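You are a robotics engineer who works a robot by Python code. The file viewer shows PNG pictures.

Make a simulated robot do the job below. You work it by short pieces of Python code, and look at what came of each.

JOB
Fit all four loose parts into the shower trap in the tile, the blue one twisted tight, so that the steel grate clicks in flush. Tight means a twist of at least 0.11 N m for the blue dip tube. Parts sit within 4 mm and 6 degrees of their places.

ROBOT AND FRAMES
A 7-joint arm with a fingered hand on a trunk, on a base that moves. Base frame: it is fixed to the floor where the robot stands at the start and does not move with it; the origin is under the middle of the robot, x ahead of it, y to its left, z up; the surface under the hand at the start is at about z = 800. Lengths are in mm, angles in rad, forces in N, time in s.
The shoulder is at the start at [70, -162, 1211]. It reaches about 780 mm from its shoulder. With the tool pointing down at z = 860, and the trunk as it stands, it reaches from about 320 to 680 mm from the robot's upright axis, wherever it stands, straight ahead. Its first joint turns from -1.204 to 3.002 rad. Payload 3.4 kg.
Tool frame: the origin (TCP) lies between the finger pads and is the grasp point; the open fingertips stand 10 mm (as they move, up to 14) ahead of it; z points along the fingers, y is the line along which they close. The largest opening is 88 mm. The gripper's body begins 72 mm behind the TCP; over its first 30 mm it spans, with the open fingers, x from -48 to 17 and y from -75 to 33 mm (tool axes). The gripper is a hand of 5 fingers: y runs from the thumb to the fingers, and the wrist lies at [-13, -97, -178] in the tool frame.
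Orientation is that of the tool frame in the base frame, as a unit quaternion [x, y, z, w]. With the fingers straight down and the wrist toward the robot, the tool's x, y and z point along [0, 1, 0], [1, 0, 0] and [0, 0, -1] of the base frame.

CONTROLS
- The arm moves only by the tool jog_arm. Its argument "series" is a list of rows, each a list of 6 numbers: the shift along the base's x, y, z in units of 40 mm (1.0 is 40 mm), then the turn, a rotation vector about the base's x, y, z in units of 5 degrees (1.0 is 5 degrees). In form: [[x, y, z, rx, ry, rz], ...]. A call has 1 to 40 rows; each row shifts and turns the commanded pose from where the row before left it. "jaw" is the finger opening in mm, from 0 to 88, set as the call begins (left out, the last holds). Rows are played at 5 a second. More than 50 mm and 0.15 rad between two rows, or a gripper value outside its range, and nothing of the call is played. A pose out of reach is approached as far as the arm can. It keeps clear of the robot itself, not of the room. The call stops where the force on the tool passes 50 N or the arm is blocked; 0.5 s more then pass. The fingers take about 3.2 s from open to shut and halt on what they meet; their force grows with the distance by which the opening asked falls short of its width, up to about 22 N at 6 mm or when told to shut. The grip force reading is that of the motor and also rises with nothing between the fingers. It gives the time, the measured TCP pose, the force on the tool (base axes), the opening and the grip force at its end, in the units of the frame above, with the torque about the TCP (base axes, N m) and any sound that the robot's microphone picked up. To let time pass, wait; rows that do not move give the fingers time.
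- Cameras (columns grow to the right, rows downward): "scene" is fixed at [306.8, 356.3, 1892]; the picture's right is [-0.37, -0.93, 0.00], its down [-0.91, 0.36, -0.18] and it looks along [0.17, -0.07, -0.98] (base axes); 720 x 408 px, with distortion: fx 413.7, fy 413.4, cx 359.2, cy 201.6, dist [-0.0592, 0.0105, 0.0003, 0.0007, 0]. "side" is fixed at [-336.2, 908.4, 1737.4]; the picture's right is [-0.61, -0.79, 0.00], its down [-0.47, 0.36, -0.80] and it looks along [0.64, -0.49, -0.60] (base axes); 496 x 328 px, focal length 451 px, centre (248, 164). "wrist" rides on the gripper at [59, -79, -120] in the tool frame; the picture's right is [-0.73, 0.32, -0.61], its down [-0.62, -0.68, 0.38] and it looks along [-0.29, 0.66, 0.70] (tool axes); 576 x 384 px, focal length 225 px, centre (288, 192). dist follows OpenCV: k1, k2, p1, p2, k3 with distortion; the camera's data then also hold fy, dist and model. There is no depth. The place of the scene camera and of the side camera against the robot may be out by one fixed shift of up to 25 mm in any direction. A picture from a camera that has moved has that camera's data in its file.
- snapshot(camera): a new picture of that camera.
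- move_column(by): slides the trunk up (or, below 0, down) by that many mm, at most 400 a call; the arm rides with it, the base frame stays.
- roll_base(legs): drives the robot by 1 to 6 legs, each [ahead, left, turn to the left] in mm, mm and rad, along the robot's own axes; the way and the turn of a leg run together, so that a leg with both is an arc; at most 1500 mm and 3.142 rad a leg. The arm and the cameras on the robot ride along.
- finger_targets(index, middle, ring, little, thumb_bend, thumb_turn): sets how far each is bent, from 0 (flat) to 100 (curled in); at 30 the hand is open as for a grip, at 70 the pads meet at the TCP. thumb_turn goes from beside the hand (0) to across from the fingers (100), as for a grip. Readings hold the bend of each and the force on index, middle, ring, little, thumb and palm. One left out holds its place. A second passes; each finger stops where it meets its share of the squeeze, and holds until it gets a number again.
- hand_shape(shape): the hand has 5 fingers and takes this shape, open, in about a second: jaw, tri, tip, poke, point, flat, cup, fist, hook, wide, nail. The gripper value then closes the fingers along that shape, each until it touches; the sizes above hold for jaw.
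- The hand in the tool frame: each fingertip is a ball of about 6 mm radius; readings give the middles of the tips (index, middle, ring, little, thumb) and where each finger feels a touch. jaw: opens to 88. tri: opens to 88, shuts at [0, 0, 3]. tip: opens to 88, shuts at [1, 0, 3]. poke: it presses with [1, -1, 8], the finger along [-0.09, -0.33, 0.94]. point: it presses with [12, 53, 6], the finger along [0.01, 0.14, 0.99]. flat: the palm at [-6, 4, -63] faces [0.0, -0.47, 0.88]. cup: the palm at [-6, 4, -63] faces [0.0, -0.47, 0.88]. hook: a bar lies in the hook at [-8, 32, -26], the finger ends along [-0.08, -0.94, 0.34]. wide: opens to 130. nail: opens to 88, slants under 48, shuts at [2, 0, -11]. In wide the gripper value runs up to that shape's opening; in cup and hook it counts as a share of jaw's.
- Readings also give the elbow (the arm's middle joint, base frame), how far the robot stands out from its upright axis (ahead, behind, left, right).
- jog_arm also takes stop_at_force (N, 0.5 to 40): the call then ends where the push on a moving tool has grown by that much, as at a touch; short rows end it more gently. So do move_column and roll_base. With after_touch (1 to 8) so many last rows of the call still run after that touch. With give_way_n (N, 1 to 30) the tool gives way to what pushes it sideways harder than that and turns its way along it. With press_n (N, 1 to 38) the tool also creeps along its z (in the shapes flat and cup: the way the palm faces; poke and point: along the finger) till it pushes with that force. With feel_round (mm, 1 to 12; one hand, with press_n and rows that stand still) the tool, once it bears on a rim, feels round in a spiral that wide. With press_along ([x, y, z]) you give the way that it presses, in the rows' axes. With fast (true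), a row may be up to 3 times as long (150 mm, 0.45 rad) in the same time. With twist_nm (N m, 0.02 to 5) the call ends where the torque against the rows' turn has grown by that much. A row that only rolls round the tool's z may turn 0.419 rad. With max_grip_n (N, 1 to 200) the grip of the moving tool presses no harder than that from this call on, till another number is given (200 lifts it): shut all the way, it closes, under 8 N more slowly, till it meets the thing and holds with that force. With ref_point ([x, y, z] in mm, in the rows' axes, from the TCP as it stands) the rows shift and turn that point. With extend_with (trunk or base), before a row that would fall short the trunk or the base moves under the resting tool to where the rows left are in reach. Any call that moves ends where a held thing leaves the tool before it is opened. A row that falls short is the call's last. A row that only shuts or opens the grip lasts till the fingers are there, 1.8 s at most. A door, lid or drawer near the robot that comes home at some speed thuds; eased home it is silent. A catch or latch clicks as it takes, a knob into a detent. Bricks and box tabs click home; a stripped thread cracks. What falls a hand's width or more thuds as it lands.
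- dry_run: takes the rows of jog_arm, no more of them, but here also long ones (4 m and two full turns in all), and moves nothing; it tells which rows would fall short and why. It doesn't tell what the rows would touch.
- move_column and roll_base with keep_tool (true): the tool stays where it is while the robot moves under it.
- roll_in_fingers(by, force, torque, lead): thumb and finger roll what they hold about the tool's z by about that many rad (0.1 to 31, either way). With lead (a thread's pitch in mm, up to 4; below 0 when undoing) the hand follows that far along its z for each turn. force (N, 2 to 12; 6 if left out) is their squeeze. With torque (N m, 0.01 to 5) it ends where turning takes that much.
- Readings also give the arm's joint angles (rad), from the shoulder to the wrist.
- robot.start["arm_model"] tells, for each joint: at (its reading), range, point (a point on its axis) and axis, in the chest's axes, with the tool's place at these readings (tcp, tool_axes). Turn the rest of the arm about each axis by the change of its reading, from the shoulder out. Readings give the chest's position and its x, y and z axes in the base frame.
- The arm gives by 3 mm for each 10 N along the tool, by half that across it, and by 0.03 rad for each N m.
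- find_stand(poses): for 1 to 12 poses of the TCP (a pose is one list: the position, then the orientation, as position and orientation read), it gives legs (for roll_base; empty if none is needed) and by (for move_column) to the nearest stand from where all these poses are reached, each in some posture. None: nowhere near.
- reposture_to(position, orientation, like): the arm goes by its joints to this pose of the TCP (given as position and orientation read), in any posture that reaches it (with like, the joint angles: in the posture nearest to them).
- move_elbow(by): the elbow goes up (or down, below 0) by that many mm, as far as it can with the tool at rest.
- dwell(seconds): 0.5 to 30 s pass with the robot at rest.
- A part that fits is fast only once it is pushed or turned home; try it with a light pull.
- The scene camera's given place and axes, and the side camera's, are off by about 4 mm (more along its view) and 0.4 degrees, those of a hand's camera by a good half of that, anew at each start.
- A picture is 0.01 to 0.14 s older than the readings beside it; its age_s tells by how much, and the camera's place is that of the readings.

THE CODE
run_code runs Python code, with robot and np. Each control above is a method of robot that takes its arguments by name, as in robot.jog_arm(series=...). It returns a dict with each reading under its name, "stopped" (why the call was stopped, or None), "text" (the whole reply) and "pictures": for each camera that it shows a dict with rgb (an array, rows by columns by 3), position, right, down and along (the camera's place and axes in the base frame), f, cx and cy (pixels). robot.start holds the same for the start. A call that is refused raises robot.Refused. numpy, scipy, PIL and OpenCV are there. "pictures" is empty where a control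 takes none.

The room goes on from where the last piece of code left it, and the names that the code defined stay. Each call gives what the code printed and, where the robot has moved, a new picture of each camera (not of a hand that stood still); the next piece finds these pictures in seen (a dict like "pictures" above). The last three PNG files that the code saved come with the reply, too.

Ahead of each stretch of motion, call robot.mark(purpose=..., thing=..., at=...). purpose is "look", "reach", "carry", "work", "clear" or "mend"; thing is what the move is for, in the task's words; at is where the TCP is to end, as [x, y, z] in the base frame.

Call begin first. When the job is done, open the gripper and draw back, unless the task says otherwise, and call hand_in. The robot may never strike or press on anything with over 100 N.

Request:
begin()

```text
The code runs in /workdir/runs/start0.
t: 0.0
position: [588.8, -163.7, 1138.2]
orientation: [0.707, 0.707, 0.0, -0.001]
wrist_force: [-0.5, -1.1, 0.0]
moment: [-0.01, 0.01, 0.03]
finger_gap: 87.6
gripper_force: 0.0
shape: jaw
bend: [30.0, 30.0, 30.0, 30.0, 30.0, 97.0]
finger forces: [0.0, 0.0, 0.0, 0.0, 0.0, 0.0]
fingertips: [[5.0, 48.6, 2.0], [-8.8, 49.3, 2.1], [-23.2, 50.0, -0.1], [-35.7, 47.8, -16.4], [0.4, -49.9, 0.9]]
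joint angles: [1.7, 0.756, -1.396, 1.634, -1.955, 1.41, -2.265]
elbow: [311.6, -352.8, 1248.1]
trunk travel left (down, up): [-697.0, 243.0]
robot x, y, heading: [-0.7, -3.7, 0.003]
stands out: [652.0, 261.0, 261.0, 425.0]
chest position: [0.9, -1.2, 1211.2]
chest axes: [[1.0, 0.0, -0.001], [0.0, 1.0, 0.0016], [0.001, -0.0016, 1.0]]
at 0 s; pictures: scene, wrist, side
```

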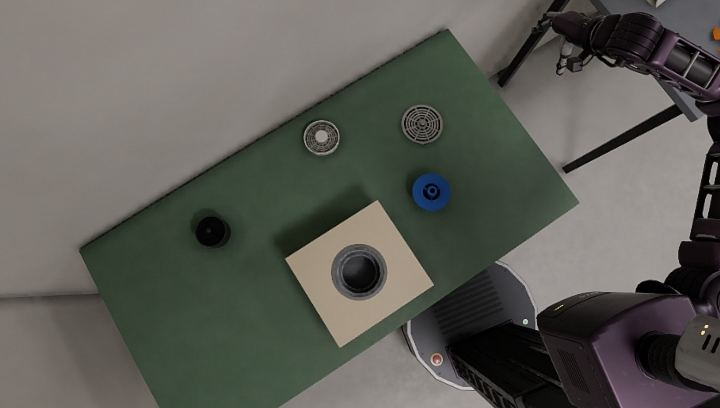

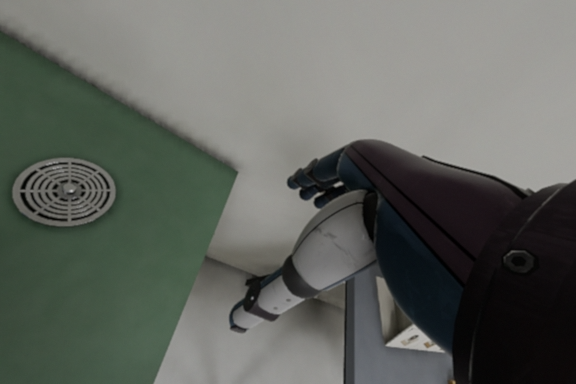

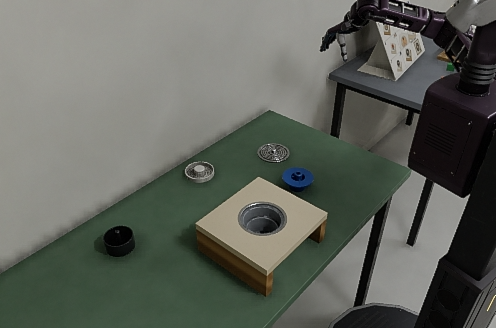

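```python
from PIL import Image
import cv2
S=robot.start
print(S.keys())
for k,v in S['pictures'].items():
    print(k,{a:(b if a!='rgb' else b.shape) for a,b in v.items()})
print(S['arm_model'])
def crop(p,box,s,name):
    im=Image.fromarray(p['rgb']).crop(box)
    im=im.resize((im.width*s,im.height*s),Image.LANCZOS); im.save(name)
P=S['pictures']
crop(P['scene'],(280,90,470,320),5,'a.png')
crop(P['side'],(170,130,340,300),6,'b.png')
crop(P['wrist'],(0,140,140,240),7,'c.png')
```

```text
dict_keys(['stopped', 'text', 't', 'position', 'orientation', 'wrist_force', 'moment', 'finger_gap', 'gripper_force', 'shape', 'bend', 'finger forces', 'fingertips', 'joint angles', 'elbow', 'trunk travel left (down, up)', 'robot x, y, heading', 'stands out', 'chest position', 'chest axes', 'pictures', 'arm_model'])
scene {'position': array([ 306.8,  356.3, 1892. ]), 'right': array([-0.3651, -0.931 ,  0.    ]), 'down': array([-0.9149,  0.3588, -0.1847]), 'along': array([ 0.1719, -0.0674, -0.9828]), 'f': 413.7, 'cx': 359.2, 'cy': 201.6, 'fy': 413.4, 'dist': array([-0.0592,  0.0105,  0.0003,  0.0007,  0.    ]), 'model': 'radial', 'age_s': 0.068, 'rgb': (408, 720, 3)}
wrist {'position': array([ 509.1, -103.7, 1258.9]), 'right': array([ 0.3237, -0.7273,  0.6052]), 'down': array([-0.6815, -0.6229, -0.384 ]), 'along': array([ 0.6563, -0.2882, -0.6973]), 'f': 225.4, 'cx': 288.0, 'cy': 192.0, 'age_s': 0.065, 'rgb': (384, 576, 3)}
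side {'position': array([-336.2,  908.4, 1737.4]), 'right': array([-0.6108, -0.7918,  0.    ]), 'down': array([-0.4724,  0.3644, -0.8025]), 'along': array([ 0.6354, -0.4902, -0.5966]), 'f': 450.6, 'cx': 248.0, 'cy': 164.0, 'age_s': 0.071, 'rgb': (328, 496, 3)}
{'at': [1.70013, 0.75625, -1.39644, 1.63398, -1.95547, 1.4111, -2.26544], 'range': [[-1.15192, 2.96706], [-0.40143, 2.56563], [-2.56563, 2.56563], [0.03491, 2.51327], [-2.86234, 2.86234], [-1.41372, 1.41372], [-3.00197, 3.00197]], 'point': [[68.8, -93.1, 0.2], [68.8, -159.7, 0.3], [135.6, -223.3, 9.2], [310.1, -351.2, 37.3], [382.0, -306.1, 61.5], [488.6, -171.4, 106.3], [521.7, -171.5, 62.4]], 'axis': [[0.0, -1.0, 0.0016], [0.1299, -0.0016, -0.9915], [0.7212, -0.6861, 0.0956], [-0.246, -0.1246, 0.9612], [0.6008, 0.7586, 0.2521], [-0.6127, 0.6395, -0.4643], [0.6025, -0.0022, -0.7981]], 'slides': [False, False, False, False, False, False, False], 'tcp': [585.6, -159.3, -71.5], 'tool_axes': [[0.0007, 1.0, -0.0023], [1.0, -0.0007, 0.0009], [0.0009, -0.0023, -1.0]]}
at 0 s; pictures: a.png, b.png, c.png
```

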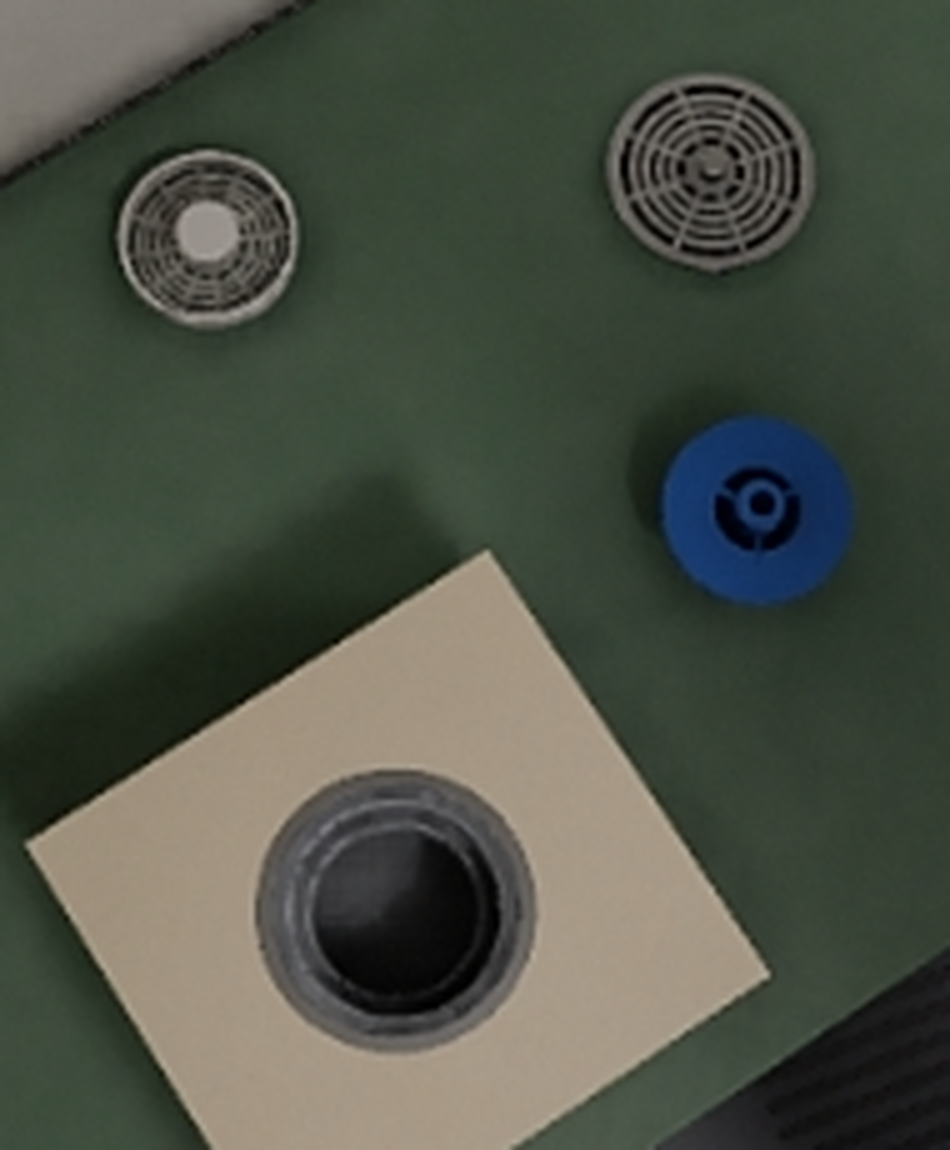

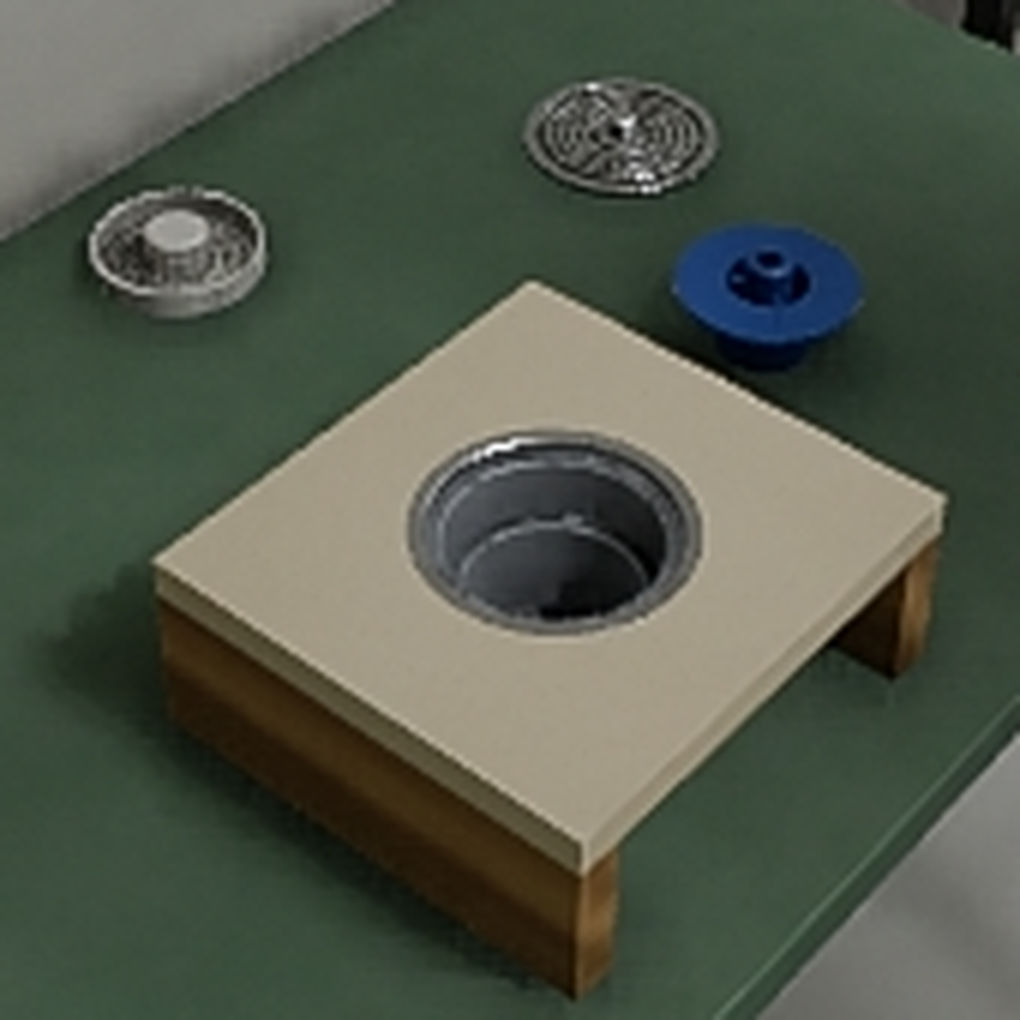

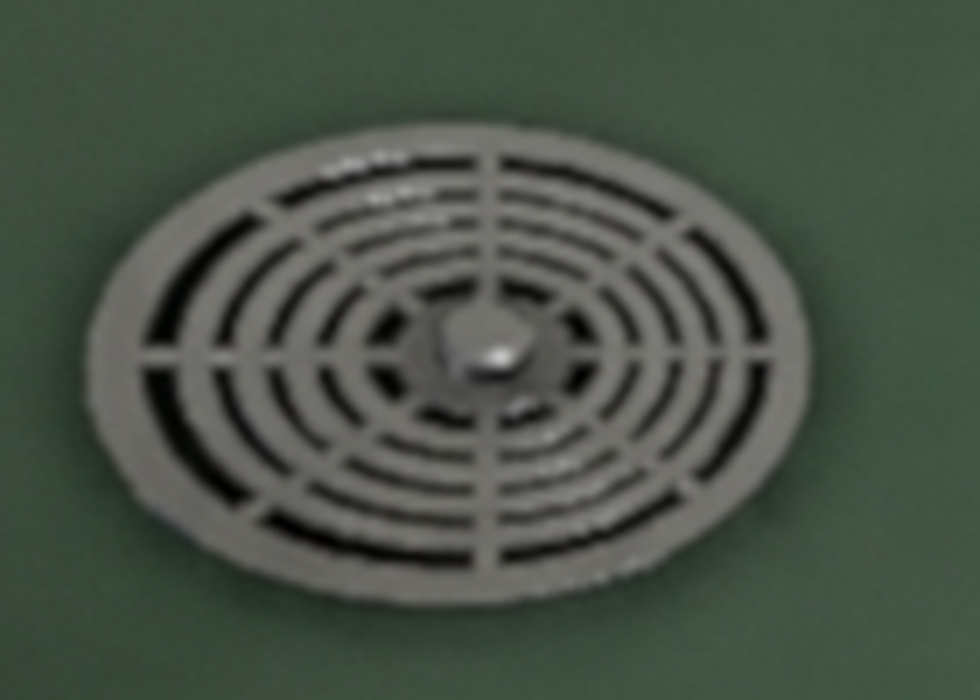

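```python
def cropg(p,box,s,name,g=1.0,gain=1.0):
    a=p['rgb'] if isinstance(p,dict) else p
    a=np.clip(255*gain*(a/255.)**g,0,255).astype(np.uint8)
    im=Image.fromarray(a).crop(box)
    im=im.resize((im.width*s,im.height*s),Image.BICUBIC)
    if name: im.save(name)
    return im
def avg(cam,n=8):
    L=[robot.snapshot(camera=cam)['pictures'][cam] for i in range(n)]
    p=dict(L[0]); p['rgb']=np.mean([l['rgb'].astype(float) for l in L],0)
    print(cam,np.std([l['rgb'].astype(float) for l in L],0).mean())
    return p
A={c:avg(c) for c in ['scene','side','wrist']}
def montage(ims,name):
    W=sum(i.width for i in ims);H=max(i.height for i in ims)
    m=Image.new('RGB',(W,H));x=0
    for i in ims: m.paste(i,(x,0));x+=i.width
    m.save(name)
montage([cropg(A['scene'],(185,205,240,260),12,None,0.5),cropg(A['side'],(92,215,147,270),12,None,0.5)],'a.png')
montage([cropg(A['scene'],(405,165,460,220),12,None,0.6),cropg(A['side'],(270,152,325,207),12,None,0.6)],'b.png')
montage([cropg(A['scene'],(325,238,393,306),10,None,0.6),cropg(A['side'],(230,186,296,252),10,None,0.6)],'c.png')
```

```text
scene 0.688936158711418
side 0.693982019489517
wrist 5.600118047727571
at 0 s; pictures: a.png, b.png, c.png
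```

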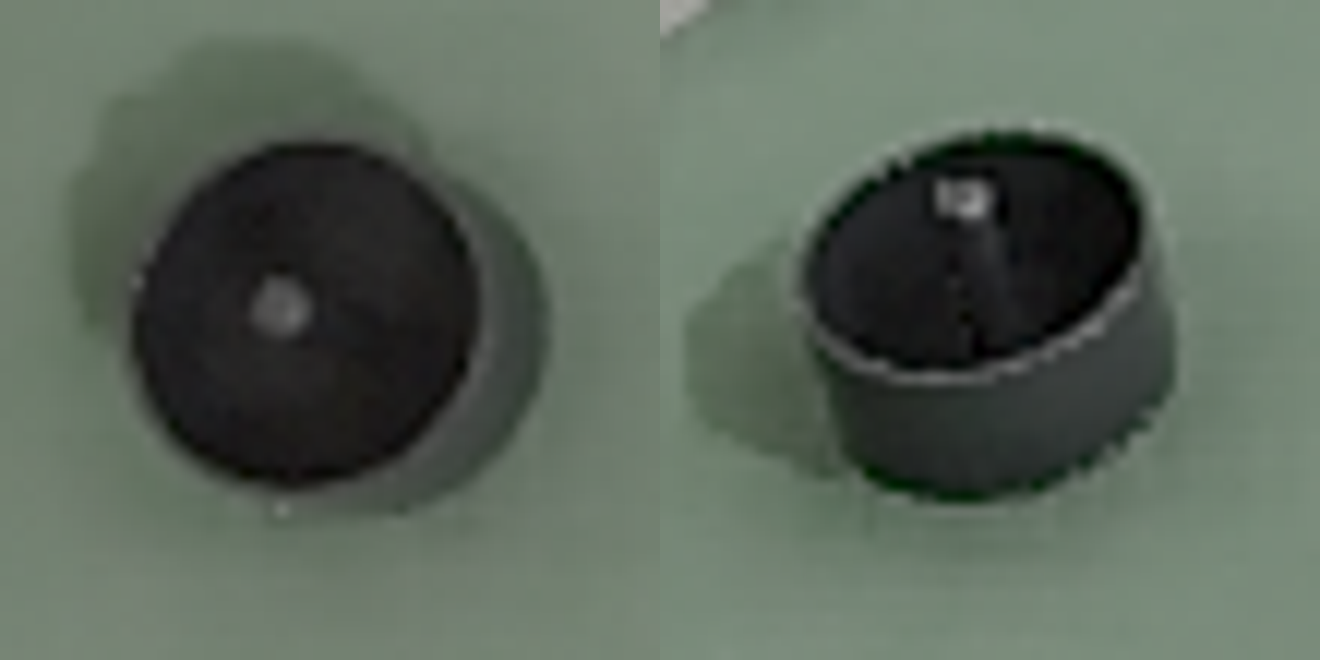

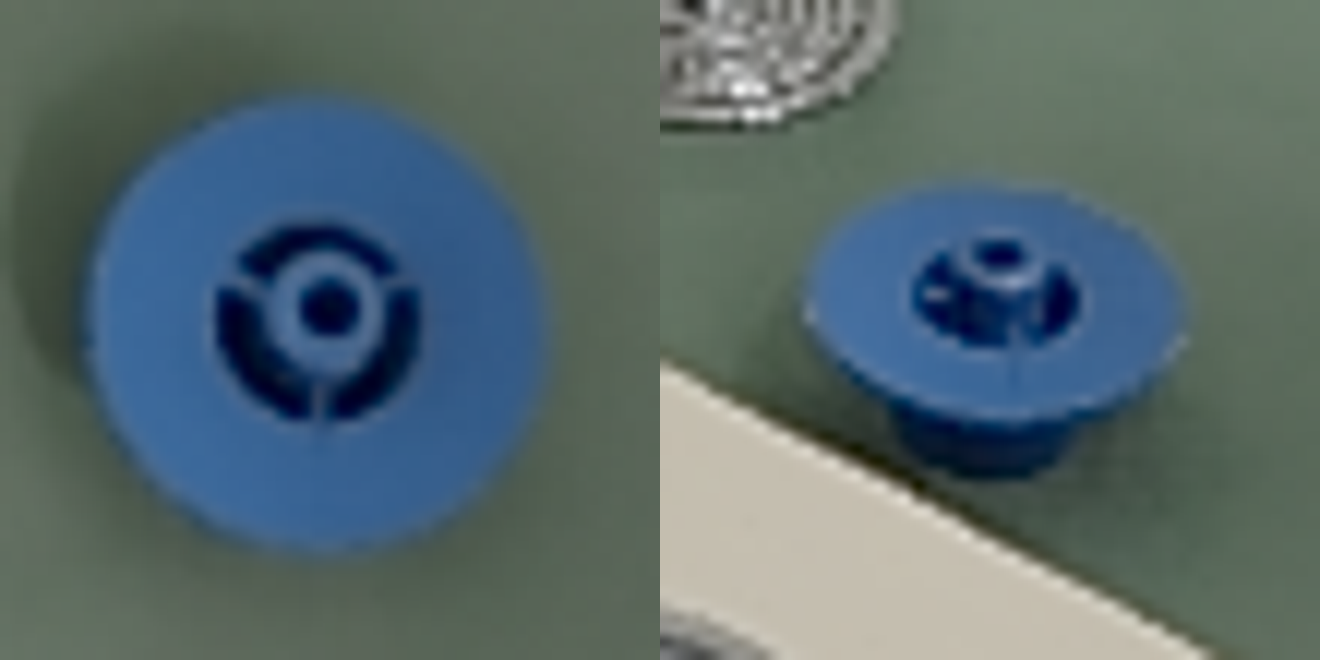

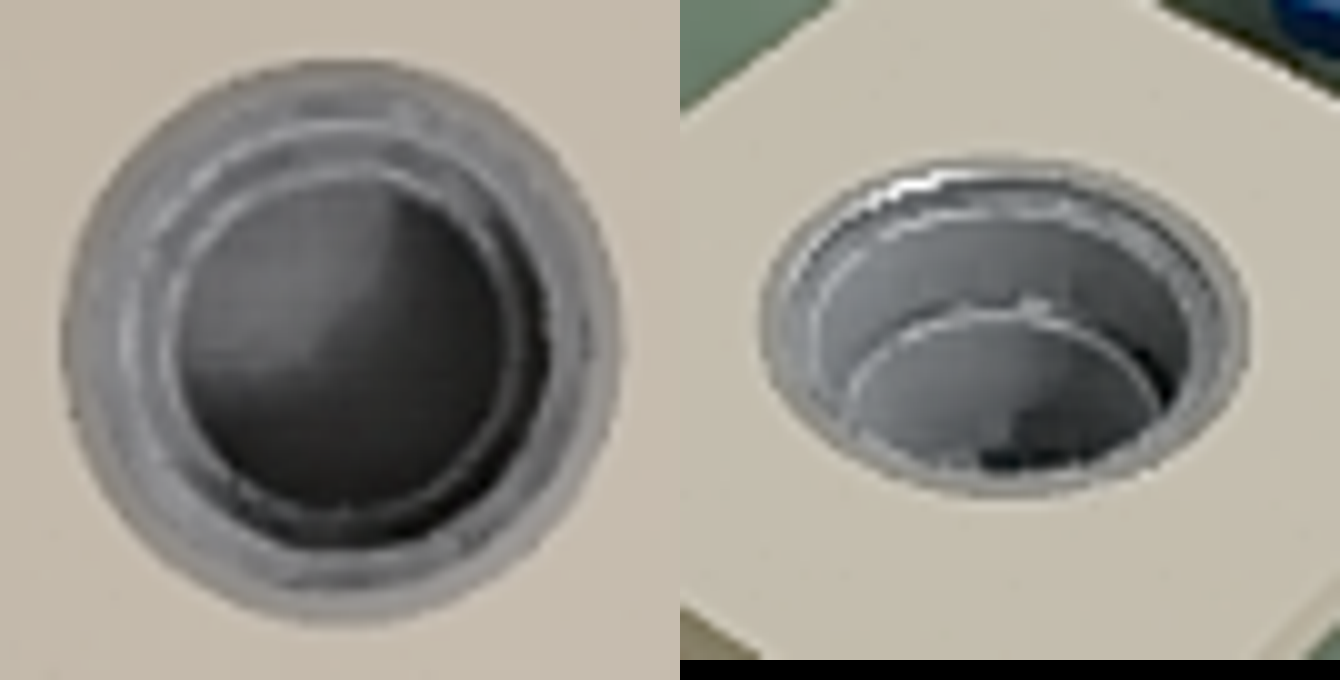

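```python
from scipy.optimize import least_squares
from scipy.spatial.transform import Rotation as Rot
np.set_printoptions(precision=3,suppress=True,linewidth=150)
def camR(p): return np.array([p['right'],p['down'],p['along']])
def proj(p,X):
    X=np.atleast_2d(np.array(X,float)); c=(X-p['position'])@camR(p).T
    x=c[:,0]/c[:,2];y=c[:,1]/c[:,2]
    if 'dist' in p:
        k1,k2,p1,p2,k3=p['dist'];r=x*x+y*y;d=1+k1*r+k2*r*r+k3*r**3
        x,y=x*d+2*p1*x*y+p2*(r+2*x*x),y*d+p1*(r+2*y*y)+2*p2*x*y
    return np.c_[p['f']*x+p['cx'],p.get('fy',p['f'])*y+p['cy']]
def ray(p,uv):
    x=(uv[0]-p['cx'])/p['f'];y=(uv[1]-p['cy'])/p.get('fy',p['f'])
    if 'dist' in p:
        x,y=cv2.undistortPoints(np.array([[[x,y]]]),np.eye(3),np.array(p['dist']))[0,0]
    d=camR(p).T@np.array([x,y,1]);return d/np.linalg.norm(d)
def onz(p,uv,z):
    d=ray(p,uv);return p['position']+d*(z-p['position'][2])/d[2]
def tri(obs):
    M=np.zeros((3,3));b=np.zeros(3)
    for p,uv in obs:
        d=ray(p,uv);Q=np.eye(3)-np.outer(d,d);M+=Q;b+=Q@p['position']
    X=np.linalg.solve(M,b)
    return X,[np.round(proj(p,X)[0]-uv,1) for p,uv in obs]
sc,sd,wr=A['scene'],A['side'],A['wrist']
pts={
'cup post':((185+281/12,205+305/12),(92+(963-660)/12,215+197/12)),
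'cup rim':((185+306/12,205+315/12),(92+(972-660)/12,215+252/12)),
'hub':((405+329/12,165+306/12),(270+(997-660)/12,152+254/12)),
'flange':((405+318/12,165+323/12),(270+(997-660)/12,152+297/12)),
'trap':((325+343/10,238+343/10),(230+(1005-680)/10,186+325/10)),
'sieve knob':((280+208/5,90+231/5),(170+177/6,130+230/6)),
'sieve rim':((280+208/5,90+236/5),(170+177/6,130+242/6)),
'grate':((280+711/5,90+171/5),(170+622/6,130+136/6)),
't1':((280+488/5,90+549/5),(170+532/6,130+281/6)),
't2':((280+771/5,90+974/5),(170+947/6,130+497/6)),
't3':((280+26/5,90+845/5),(170+155/6,130+562/6)),
't4':((340.5,347),(170+586/6,130+843/6)),
'table1':((448,28.5),(269,110.5)),
'table2':((579.5,202.5),(411.5,169)),
}
for k,(a,b) in pts.items(): print(k,*tri([(sc,a),(sd,b)]))
print(tri([(sc,pts['grate'][0]),(wr,(487/7,140+355/7))]))
print(tri([(sd,pts['grate'][1]),(wr,(487/7,140+355/7))]))
print(tri([(sc,pts['table1'][0]),(wr,(238,172))]))
print(tri([(sd,pts['table1'][1]),(wr,(238,172))]))
for z in (790,800,810):print(onz(wr,(238,172),z),onz(wr,(487/7,140+355/7),z+4))
montage([cropg(A['scene'],(294,110,349,165),12,None,0.7),cropg(A['side'],(172,145,227,200),12,None,0.7)],'a.png')
montage([cropg(A['scene'],(395,97,450,152),12,None,0.7),cropg(A['side'],(246,125,301,180),12,None,0.7)],'b.png')
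montage([cropg(A['scene'],(520,0,620,100),7,None,0.6),cropg(A['side'],(300,0,400,100),7,None,0.6)],'c.png')
```

```text
cup post [552.891 661.697 878.672] [array([0., 0.]), array([-0., -0.])]
cup rim [553.087 662.516 861.769] [array([-0.,  0.]), array([ 0., -0.])]
hub [444.65  106.816 878.348] [array([-0.7, -0.2]), array([ 0.6, -0. ])]
flange [443.756 106.836 864.711] [array([-0.6, -0.2]), array([ 0.5, -0. ])]
trap [322.008 351.251 919.156] [array([-0.5, -0.1]), array([0.4, 0. ])]
sieve knob [692.694 313.928 843.85 ] [array([-0.5, -0.1]), array([0.4, 0.1])]
sieve rim [692.965 314.494 835.711] [array([-0.4, -0.1]), array([0.4, 0.1])]
grate [631.764  45.875 825.536] [array([-0.5, -0.1]), array([ 0.5, -0. ])]
t1 [466.081 248.011 918.287] [array([-0.6, -0.2]), array([0.5, 0. ])]
t2 [232.081 200.774 920.258] [array([-0.5, -0.2]), array([ 0.5, -0. ])]
t3 [412.905 500.667 919.26 ] [array([-0.,  0.]), array([ 0., -0.])]
t4 [181.17  451.425 918.706] [array([-0.1, -0. ]), array([ 0.2, -0. ])]
table1 [ 881.266 -143.393  815.244] [array([-1.1, -0.3]), array([0.8, 0. ])]
table2 [ 278.623 -260.343  824.723] [array([-1. , -0.2]), array([ 0.8, -0.2])]
(array([631.312,  41.908, 815.767]), [array([0.3, 0.8]), array([ 1.3, -1.2])])
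(array([631.527,  42.579, 821.454]), [array([1.2, 0.6]), array([ 0.7, -3. ])])
(array([ 879.282, -146.553,  807.132]), [array([-0.4,  1.5]), array([ 1.6, -0.6])])
(array([ 877.362, -141.804,  812.793]), [array([1.1, 1. ]), array([ 0.8, -2.4])])
[ 888.326 -145.796  790.   ] [634.793  48.713 794.   ]
[ 880.238 -144.898  800.   ] [632.09   45.435 804.   ]
[ 872.151 -144.     810.   ] [629.386  42.157 814.   ]
at 0 s; pictures: a.png, b.png, c.png
```

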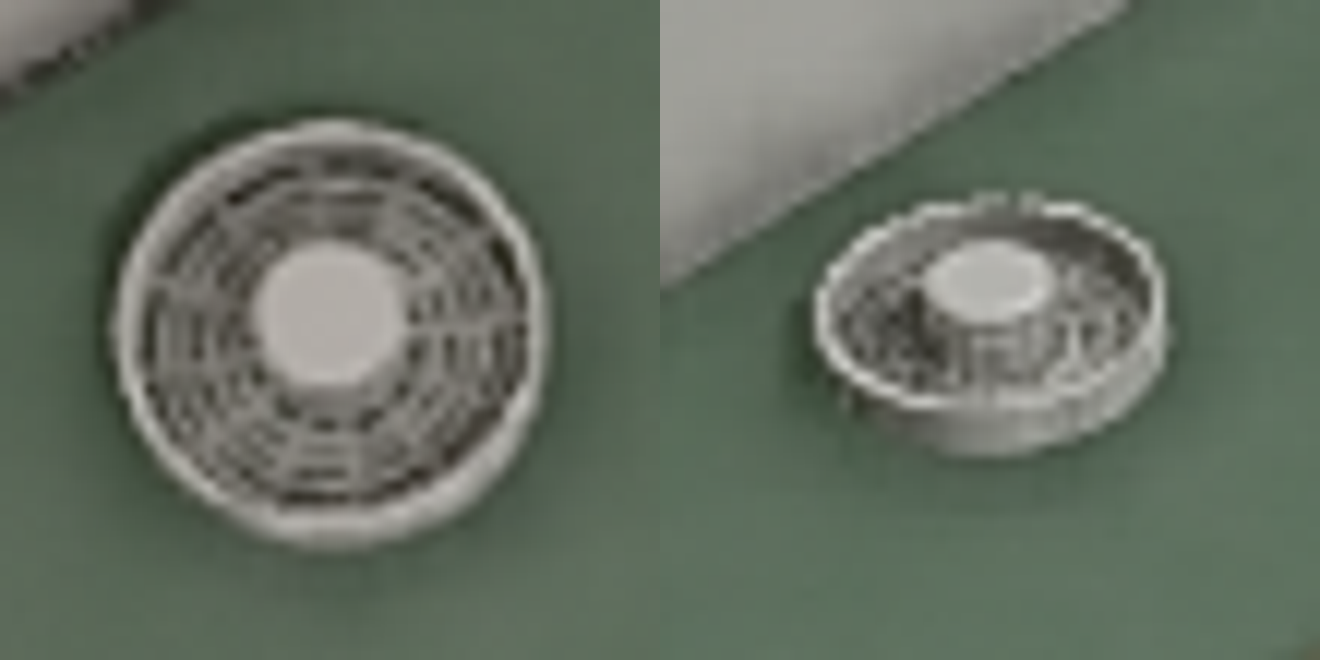

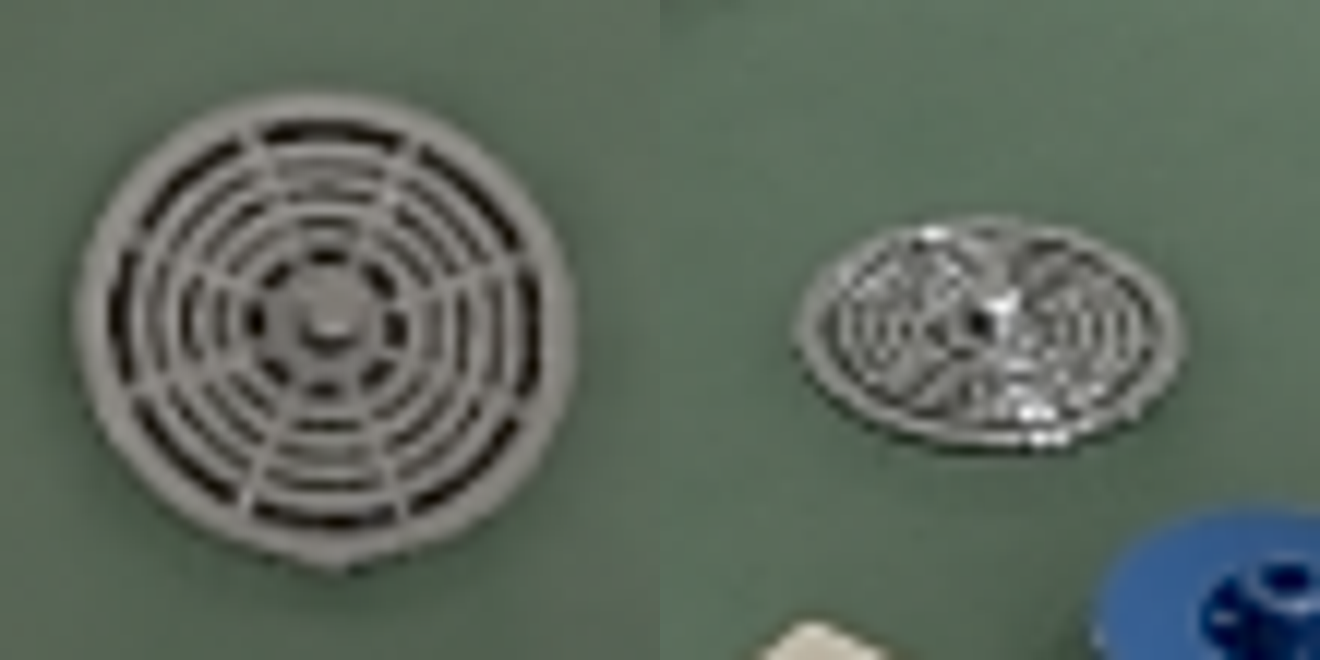

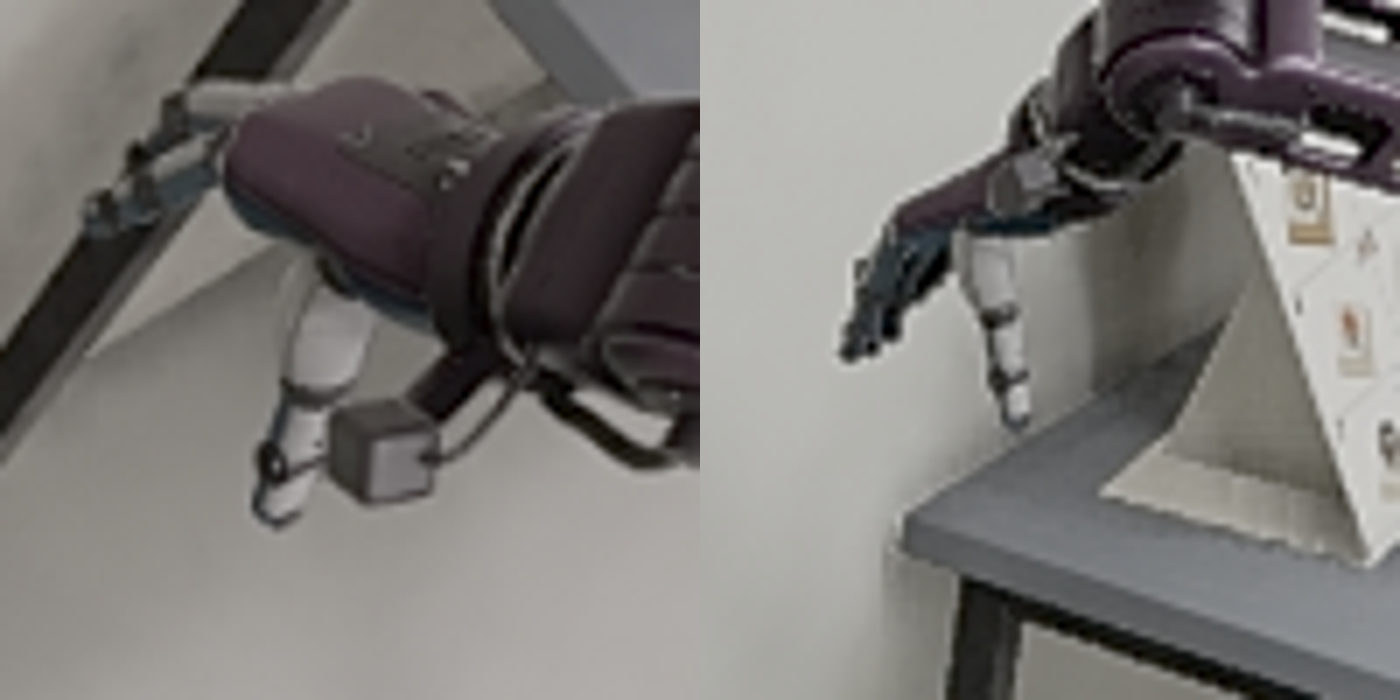

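```python
def pose(r): return np.array(r['position'],float),Rot.from_quat(r['orientation'])
p0,R0=pose(S)
tips=p0+R0.apply(S['fingertips'])
print(tips)
print(tri([(sc,(520+277/7,503/7)),(sd,(300+317/7,415/7))]))
print(tri([(sc,(520+102/7,222/7)),(sd,(300+152/7,348/7))]))
print(tri([(sc,(520+385/7,452/7)),(sd,(300+322/7,183/7))]))
print(proj(sc,tips),proj(sd,tips),proj(wr,tips))
cropg(A['scene'],(380,200,720,408),4,'a.png',0.6)
cropg(A['side'],(280,0,496,328),4,'b.png',0.6)
for uv in [(579.5,202.5),(279,408),(79,249),(448,28.5),(158,408)]: print(onz(sc,uv,820))
print(onz(sd,(360,303),20),onz(sd,(411,245),20))
```

```text
[[ 637.397 -158.697 1136.138]
 [ 638.097 -172.497 1136.018]
 [ 638.8   -186.9   1138.196]
 [ 636.623 -199.423 1154.482]
 [ 538.899 -163.299 1137.371]]
(array([ 535.087, -154.125, 1154.468]), [array([-1. , -0.2]), array([ 0.7, -0.1])])
(array([ 630.911, -145.542, 1156.91 ]), [array([-1. , -0.2]), array([ 0.6, -0.1])])
(array([ 497.999,  -93.278, 1284.665]), [array([-1.7, -0.3]), array([ 1. , -0.3])])
[[533.707  32.771]
 [539.416  30.465]
 [545.829  27.43 ]
 [555.177  21.736]
 [557.728  72.734]] [[323.155  54.005]
 [325.93   52.964]
 [328.877  51.238]
 [332.501  45.909]
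 [346.318  63.071]] [[296.783 184.671]
 [308.652 194.523]
 [322.341 203.412]
 [346.409 207.691]
 [249.856 309.795]]
[ 276.84  -265.293  820.   ]
[ 87.266 653.498 820.   ]
[ 646.829 1022.029  820.   ]
[ 876.57  -143.774  820.   ]
[192.297 936.307 820.   ]
[ 351.157 -260.601   20.   ] [ 427.693 -740.067   20.   ]
at 0 s; pictures: a.png, b.png
```

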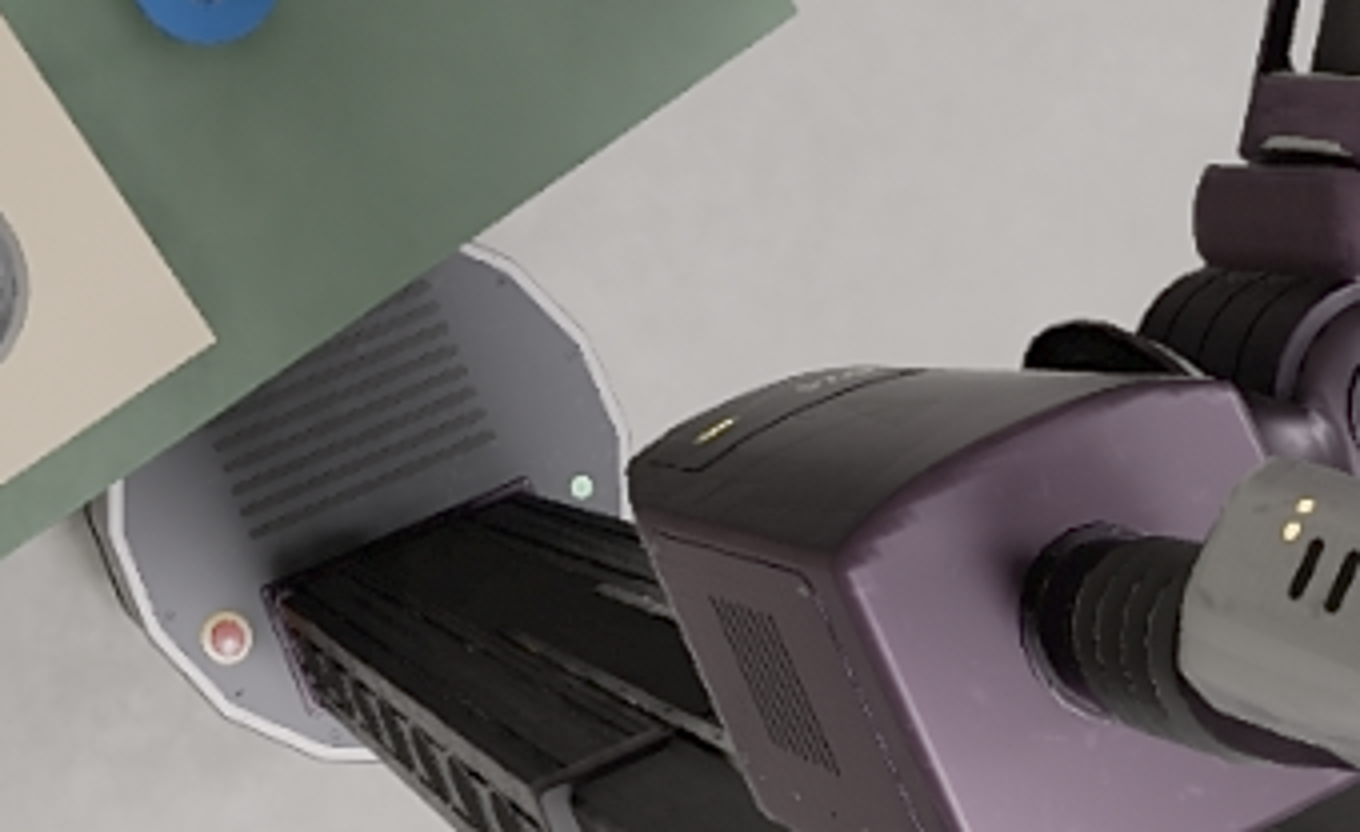

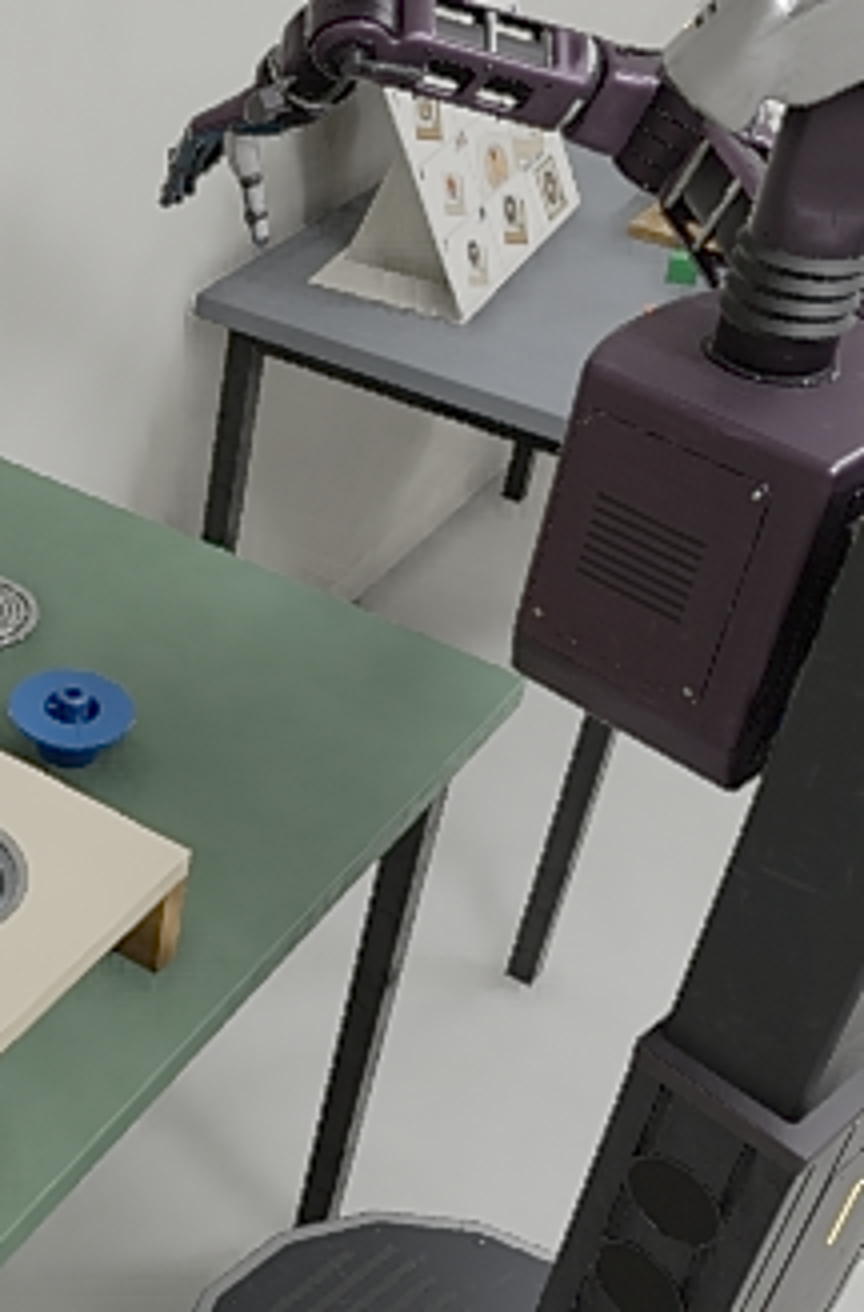

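```python
cropg(A['side'],(355,10,435,90),12,'a.png',1.0)
AM=S['arm_model']
def fk(q):
    R=np.eye(3);t=np.zeros(3);P=[]
    for i in range(7):
        a=np.array(AM['axis'][i]);c=np.array(AM['point'][i])
        P.append(R@c+t)
        Ri=Rot.from_rotvec(a/np.linalg.norm(a)*(q[i]-AM['at'][i])).as_matrix()
        t=t+R@(c-Ri@c);R=R@Ri
    return R@np.array(AM['tcp'])+t,R@np.array(AM['tool_axes']).T,np.array(P)
Rdown=Rot.from_matrix(np.array([[0,1,0],[1,0,0],[0,0,-1]]).T)
def Ry(deg): return Rot.from_euler('z',deg,degrees=True)*Rdown
def P7(p,deg): return list(map(float,p))+list(Ry(deg).as_quat())
cup=np.array([555,657,850.]);trap=np.array([324,346,900.]);tube=np.array([446,102,852.]);sieve=np.array([695,309,818.]);grate=np.array([633,42,810.])
for yaw in (0,11,30,45):
    try:
        r=robot.find_stand(poses=[P7(cup,yaw),P7(cup+[0,0,130],yaw),P7(trap+[0,0,80],yaw),P7(trap-[0,0,40],yaw),P7(tube,yaw),P7(sieve,yaw),P7(grate,yaw)])
        print(yaw,r['text'])
    except Exception as e: print(e)
```

```text
0 legs: None
by: None
11 legs: None
by: None
30 legs: None
by: None
45 legs: None
by: None
at 0 s; pictures: scene, wrist, side, a.png
```

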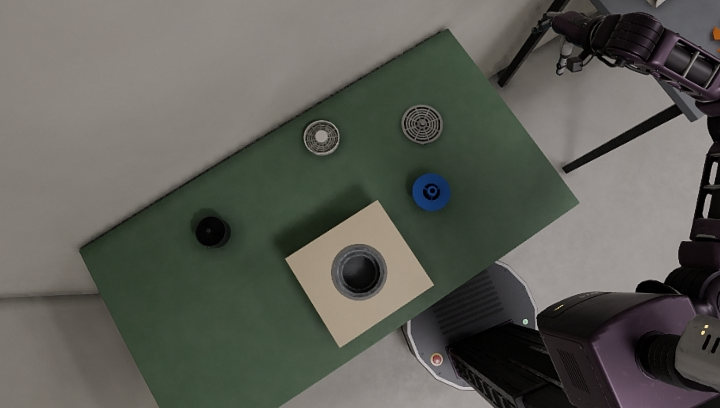

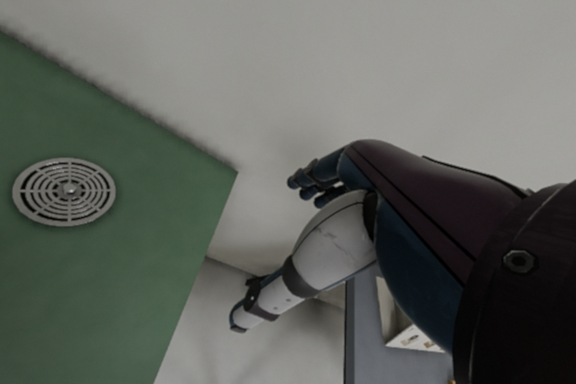

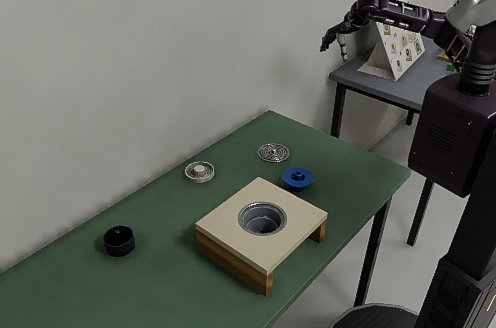

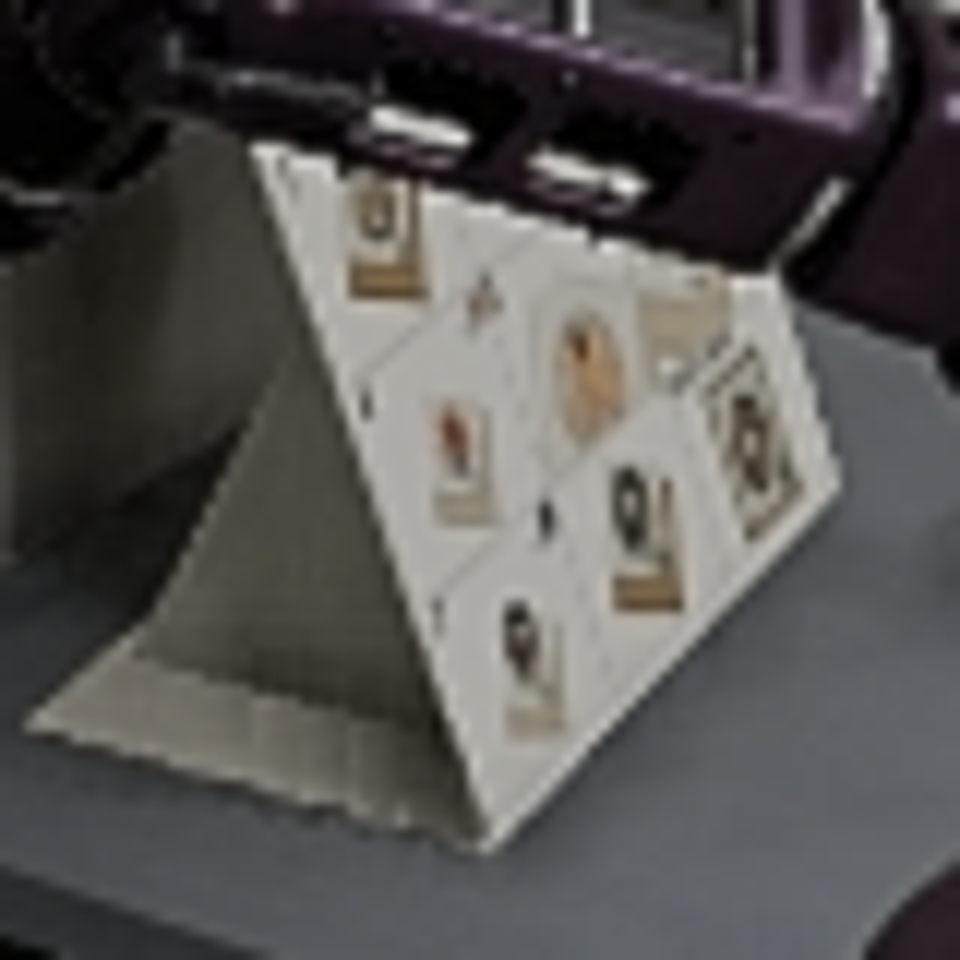

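```python
lo=np.array(AM['range'])[:,0];hi=np.array(AM['range'])[:,1]
def ik(p,R,stand,q0=None,w=0.3):
    x,y,h,z=stand
    Rb=Rot.from_euler('z',h,degrees=True)
    pl=Rb.inv().apply(np.array(p)-[x,y,z]);Rl=(Rb.inv()*R).as_matrix()
    if q0 is None:q0=np.array([1.2,0.6,-1.0,1.4,-1.7,0.9,-2.0])
    mid=(lo+hi)/2;hw=(hi-lo)/2
    def f(q):
        t,Rr,P=fk(q)
        return np.r_[t-pl,300*Rot.from_matrix(Rr@Rl.T).as_rotvec(),w*((q-mid)/hw)**3]
    s=least_squares(f,np.clip(q0,lo+1e-3,hi-1e-3),bounds=(lo,hi),max_nfev=60)
    P=fk(s.x)[2]
    return s.x,np.linalg.norm(s.fun[:6]),np.min(np.minimum(s.x-lo,hi-s.x)),Rb.apply(P)+[x,y,z],P
import time
t=time.time()
for stand in [(-60,430,11,1211),(-30,430,11,1180),(0,250,11,1211)]:
    print('stand',stand)
    for nm,p in [('cup',cup),('trap',trap-[0,0,35]),('trapH',trap+[0,0,90]),('tube',tube),('sieve',sieve),('grate',grate)]:
        out=[]
        for yaw in (-30,0,30,60,90):
            q,e,m,P,Pl=ik(p,Ry(yaw),stand)
            out.append(f'{yaw}: e{e:.0f} m{m:.2f} w({Pl[5][0]:.0f},{Pl[5][1]:.0f})')
        print(nm,' | '.join(out))
print(time.time()-t)
for nm,ps in [('cup+trap',[P7(cup,35),P7(cup+[0,0,130],35),P7(trap+[0,0,80],35),P7(trap-[0,0,40],35)]),('all',[P7(cup,35),P7(trap+[0,0,80],35),P7(trap-[0,0,40],35),P7(tube,0),P7(sieve,10),P7(grate,-15)]),('rest',[P7(trap+[0,0,80],35),P7(trap-[0,0,40],35),P7(tube,20),P7(sieve,20),P7(grate,0)])]:
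    print(nm,robot.find_stand(poses=ps)['text'])
print(tri([(sc,(380+632/4,200+480/4)),(sd,(280+515/4,660/4))]))
print(tri([(sc,(380+840/4,200+560/4)),(sd,(280+590/4,360/4))]))
```

```text
stand (-60, 430, 11, 1211)
cup -30: e40 m0.00 w(530,131) | 0: e8 m0.01 w(542,107) | 30: e0 m0.20 w(560,62) | 60: e39 m0.00 w(550,27) | 90: e116 m0.00 w(511,8)
trap -30: e11 m0.00 w(290,-102) | 0: e1 m0.00 w(264,-149) | 30: e0 m0.07 w(273,-199) | 60: e0 m0.27 w(307,-237) | 90: e30 m0.00 w(334,-231)
trapH -30: e10 m0.00 w(291,-98) | 0: e31 m0.00 w(299,-147) | 30: e19 m0.00 w(295,-205) | 60: e0 m0.08 w(307,-237) | 90: e58 m0.00 w(318,-205)
tube -30: e0 m0.26 w(353,-364) | 0: e0 m0.46 w(337,-412) | 30: e24 m0.00 w(339,-437) | 60: e46 m0.00 w(382,-524) | 90: e45 m0.00 w(433,-541)
sieve -30: e33 m0.17 w(600,-208) | 0: e25 m0.12 w(594,-252) | 30: e68 m0.00 w(569,-263) | 60: e75 m0.00 w(581,-319) | 90: e115 m0.00 w(581,-329)
grate -30: e15 m0.17 w(511,-450) | 0: e47 m0.00 w(482,-463) | 30: e118 m0.00 w(447,-444) | 60: e96 m0.00 w(473,-517) | 90: e133 m0.00 w(476,-516)
stand (-30, 430, 11, 1180)
cup -30: e16 m0.00 w(522,152) | 0: e0 m0.20 w(520,117) | 30: e0 m0.37 w(530,68) | 60: e15 m0.00 w(547,31) | 90: e98 m0.00 w(502,15)
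trap -30: e20 m0.00 w(269,-90) | 0: e19 m0.00 w(252,-143) | 30: e9 m0.00 w(252,-196) | 60: e0 m0.10 w(277,-231) | 90: e27 m0.00 w(309,-225)
trapH -30: e35 m0.00 w(289,-80) | 0: e59 m0.00 w(302,-136) | 30: e48 m0.00 w(299,-207) | 60: e12 m0.00 w(291,-236) | 90: e55 m0.00 w(299,-198)
tube -30: e0 m0.27 w(323,-359) | 0: e0 m0.42 w(307,-407) | 30: e0 m0.39 w(317,-456) | 60: e108 m0.00 w(312,-402) | 90: e77 m0.00 w(413,-557)
sieve -30: e0 m0.33 w(607,-203) | 0: e0 m0.48 w(591,-251) | 30: e43 m0.00 w(564,-271) | 60: e45 m0.00 w(584,-330) | 90: e86 m0.00 w(583,-338)
grate -30: e0 m0.70 w(495,-453) | 0: e25 m0.00 w(467,-477) | 30: e102 m0.00 w(432,-451) | 60: e68 m0.01 w(467,-533) | 90: e107 m0.00 w(469,-530)
stand (0, 250, 11, 1211)
cup -30: e140 m0.00 w(459,204) | 0: e103 m0.00 w(464,197) | 30: e77 m0.00 w(483,182) | 60: e73 m0.00 w(503,163) | 90: e129 m0.00 w(476,156)
trap -30: e0 m0.06 w(255,87) | 0: e0 m0.08 w(239,39) | 30: e0 m0.07 w(249,-11) | 60: e0 m0.13 w(282,-49) | 90: e0 m0.35 w(330,-65)
trapH -30: e0 m0.14 w(255,87) | 0: e0 m0.12 w(239,39) | 30: e0 m0.01 w(249,-11) | 60: e0 m0.04 w(282,-49) | 90: e0 m0.19 w(330,-65)
tube -30: e0 m0.04 w(328,-176) | 0: e0 m0.04 w(312,-224) | 30: e0 m0.30 w(322,-274) | 60: e2 m0.00 w(355,-310) | 90: e77 m0.00 w(349,-276)
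sieve -30: e25 m0.17 w(586,-30) | 0: e4 m0.17 w(592,-69) | 30: e14 m0.00 w(591,-115) | 60: e83 m0.00 w(552,-124) | 90: e76 m0.00 w(601,-183)
grate -30: e0 m0.45 w(500,-271) | 0: e0 m0.53 w(484,-319) | 30: e22 m0.00 w(480,-349) | 60: e0 m0.00 w(528,-406) | 90: e37 m0.00 w(535,-410)
4.013941049575806
cup+trap legs: [[-75.0, 525.0, 0.0], [0.0, 0.0, 0.524]]
by: -100.0
all legs: None
by: None
rest legs: [[75.0, 150.0, 0.0], [0.0, 0.0, 0.262]]
by: 0.0
(array([ 112.537,   71.562, 1091.14 ]), [array([-1.5, -0.6]), array([ 1.2, -0.3])])
(array([ 108.673,   86.557, 1296.963]), [array([-0.9, -0.3]), array([ 0.6, -0.2])])
at 0 s; pictures: scene, wrist, side
```

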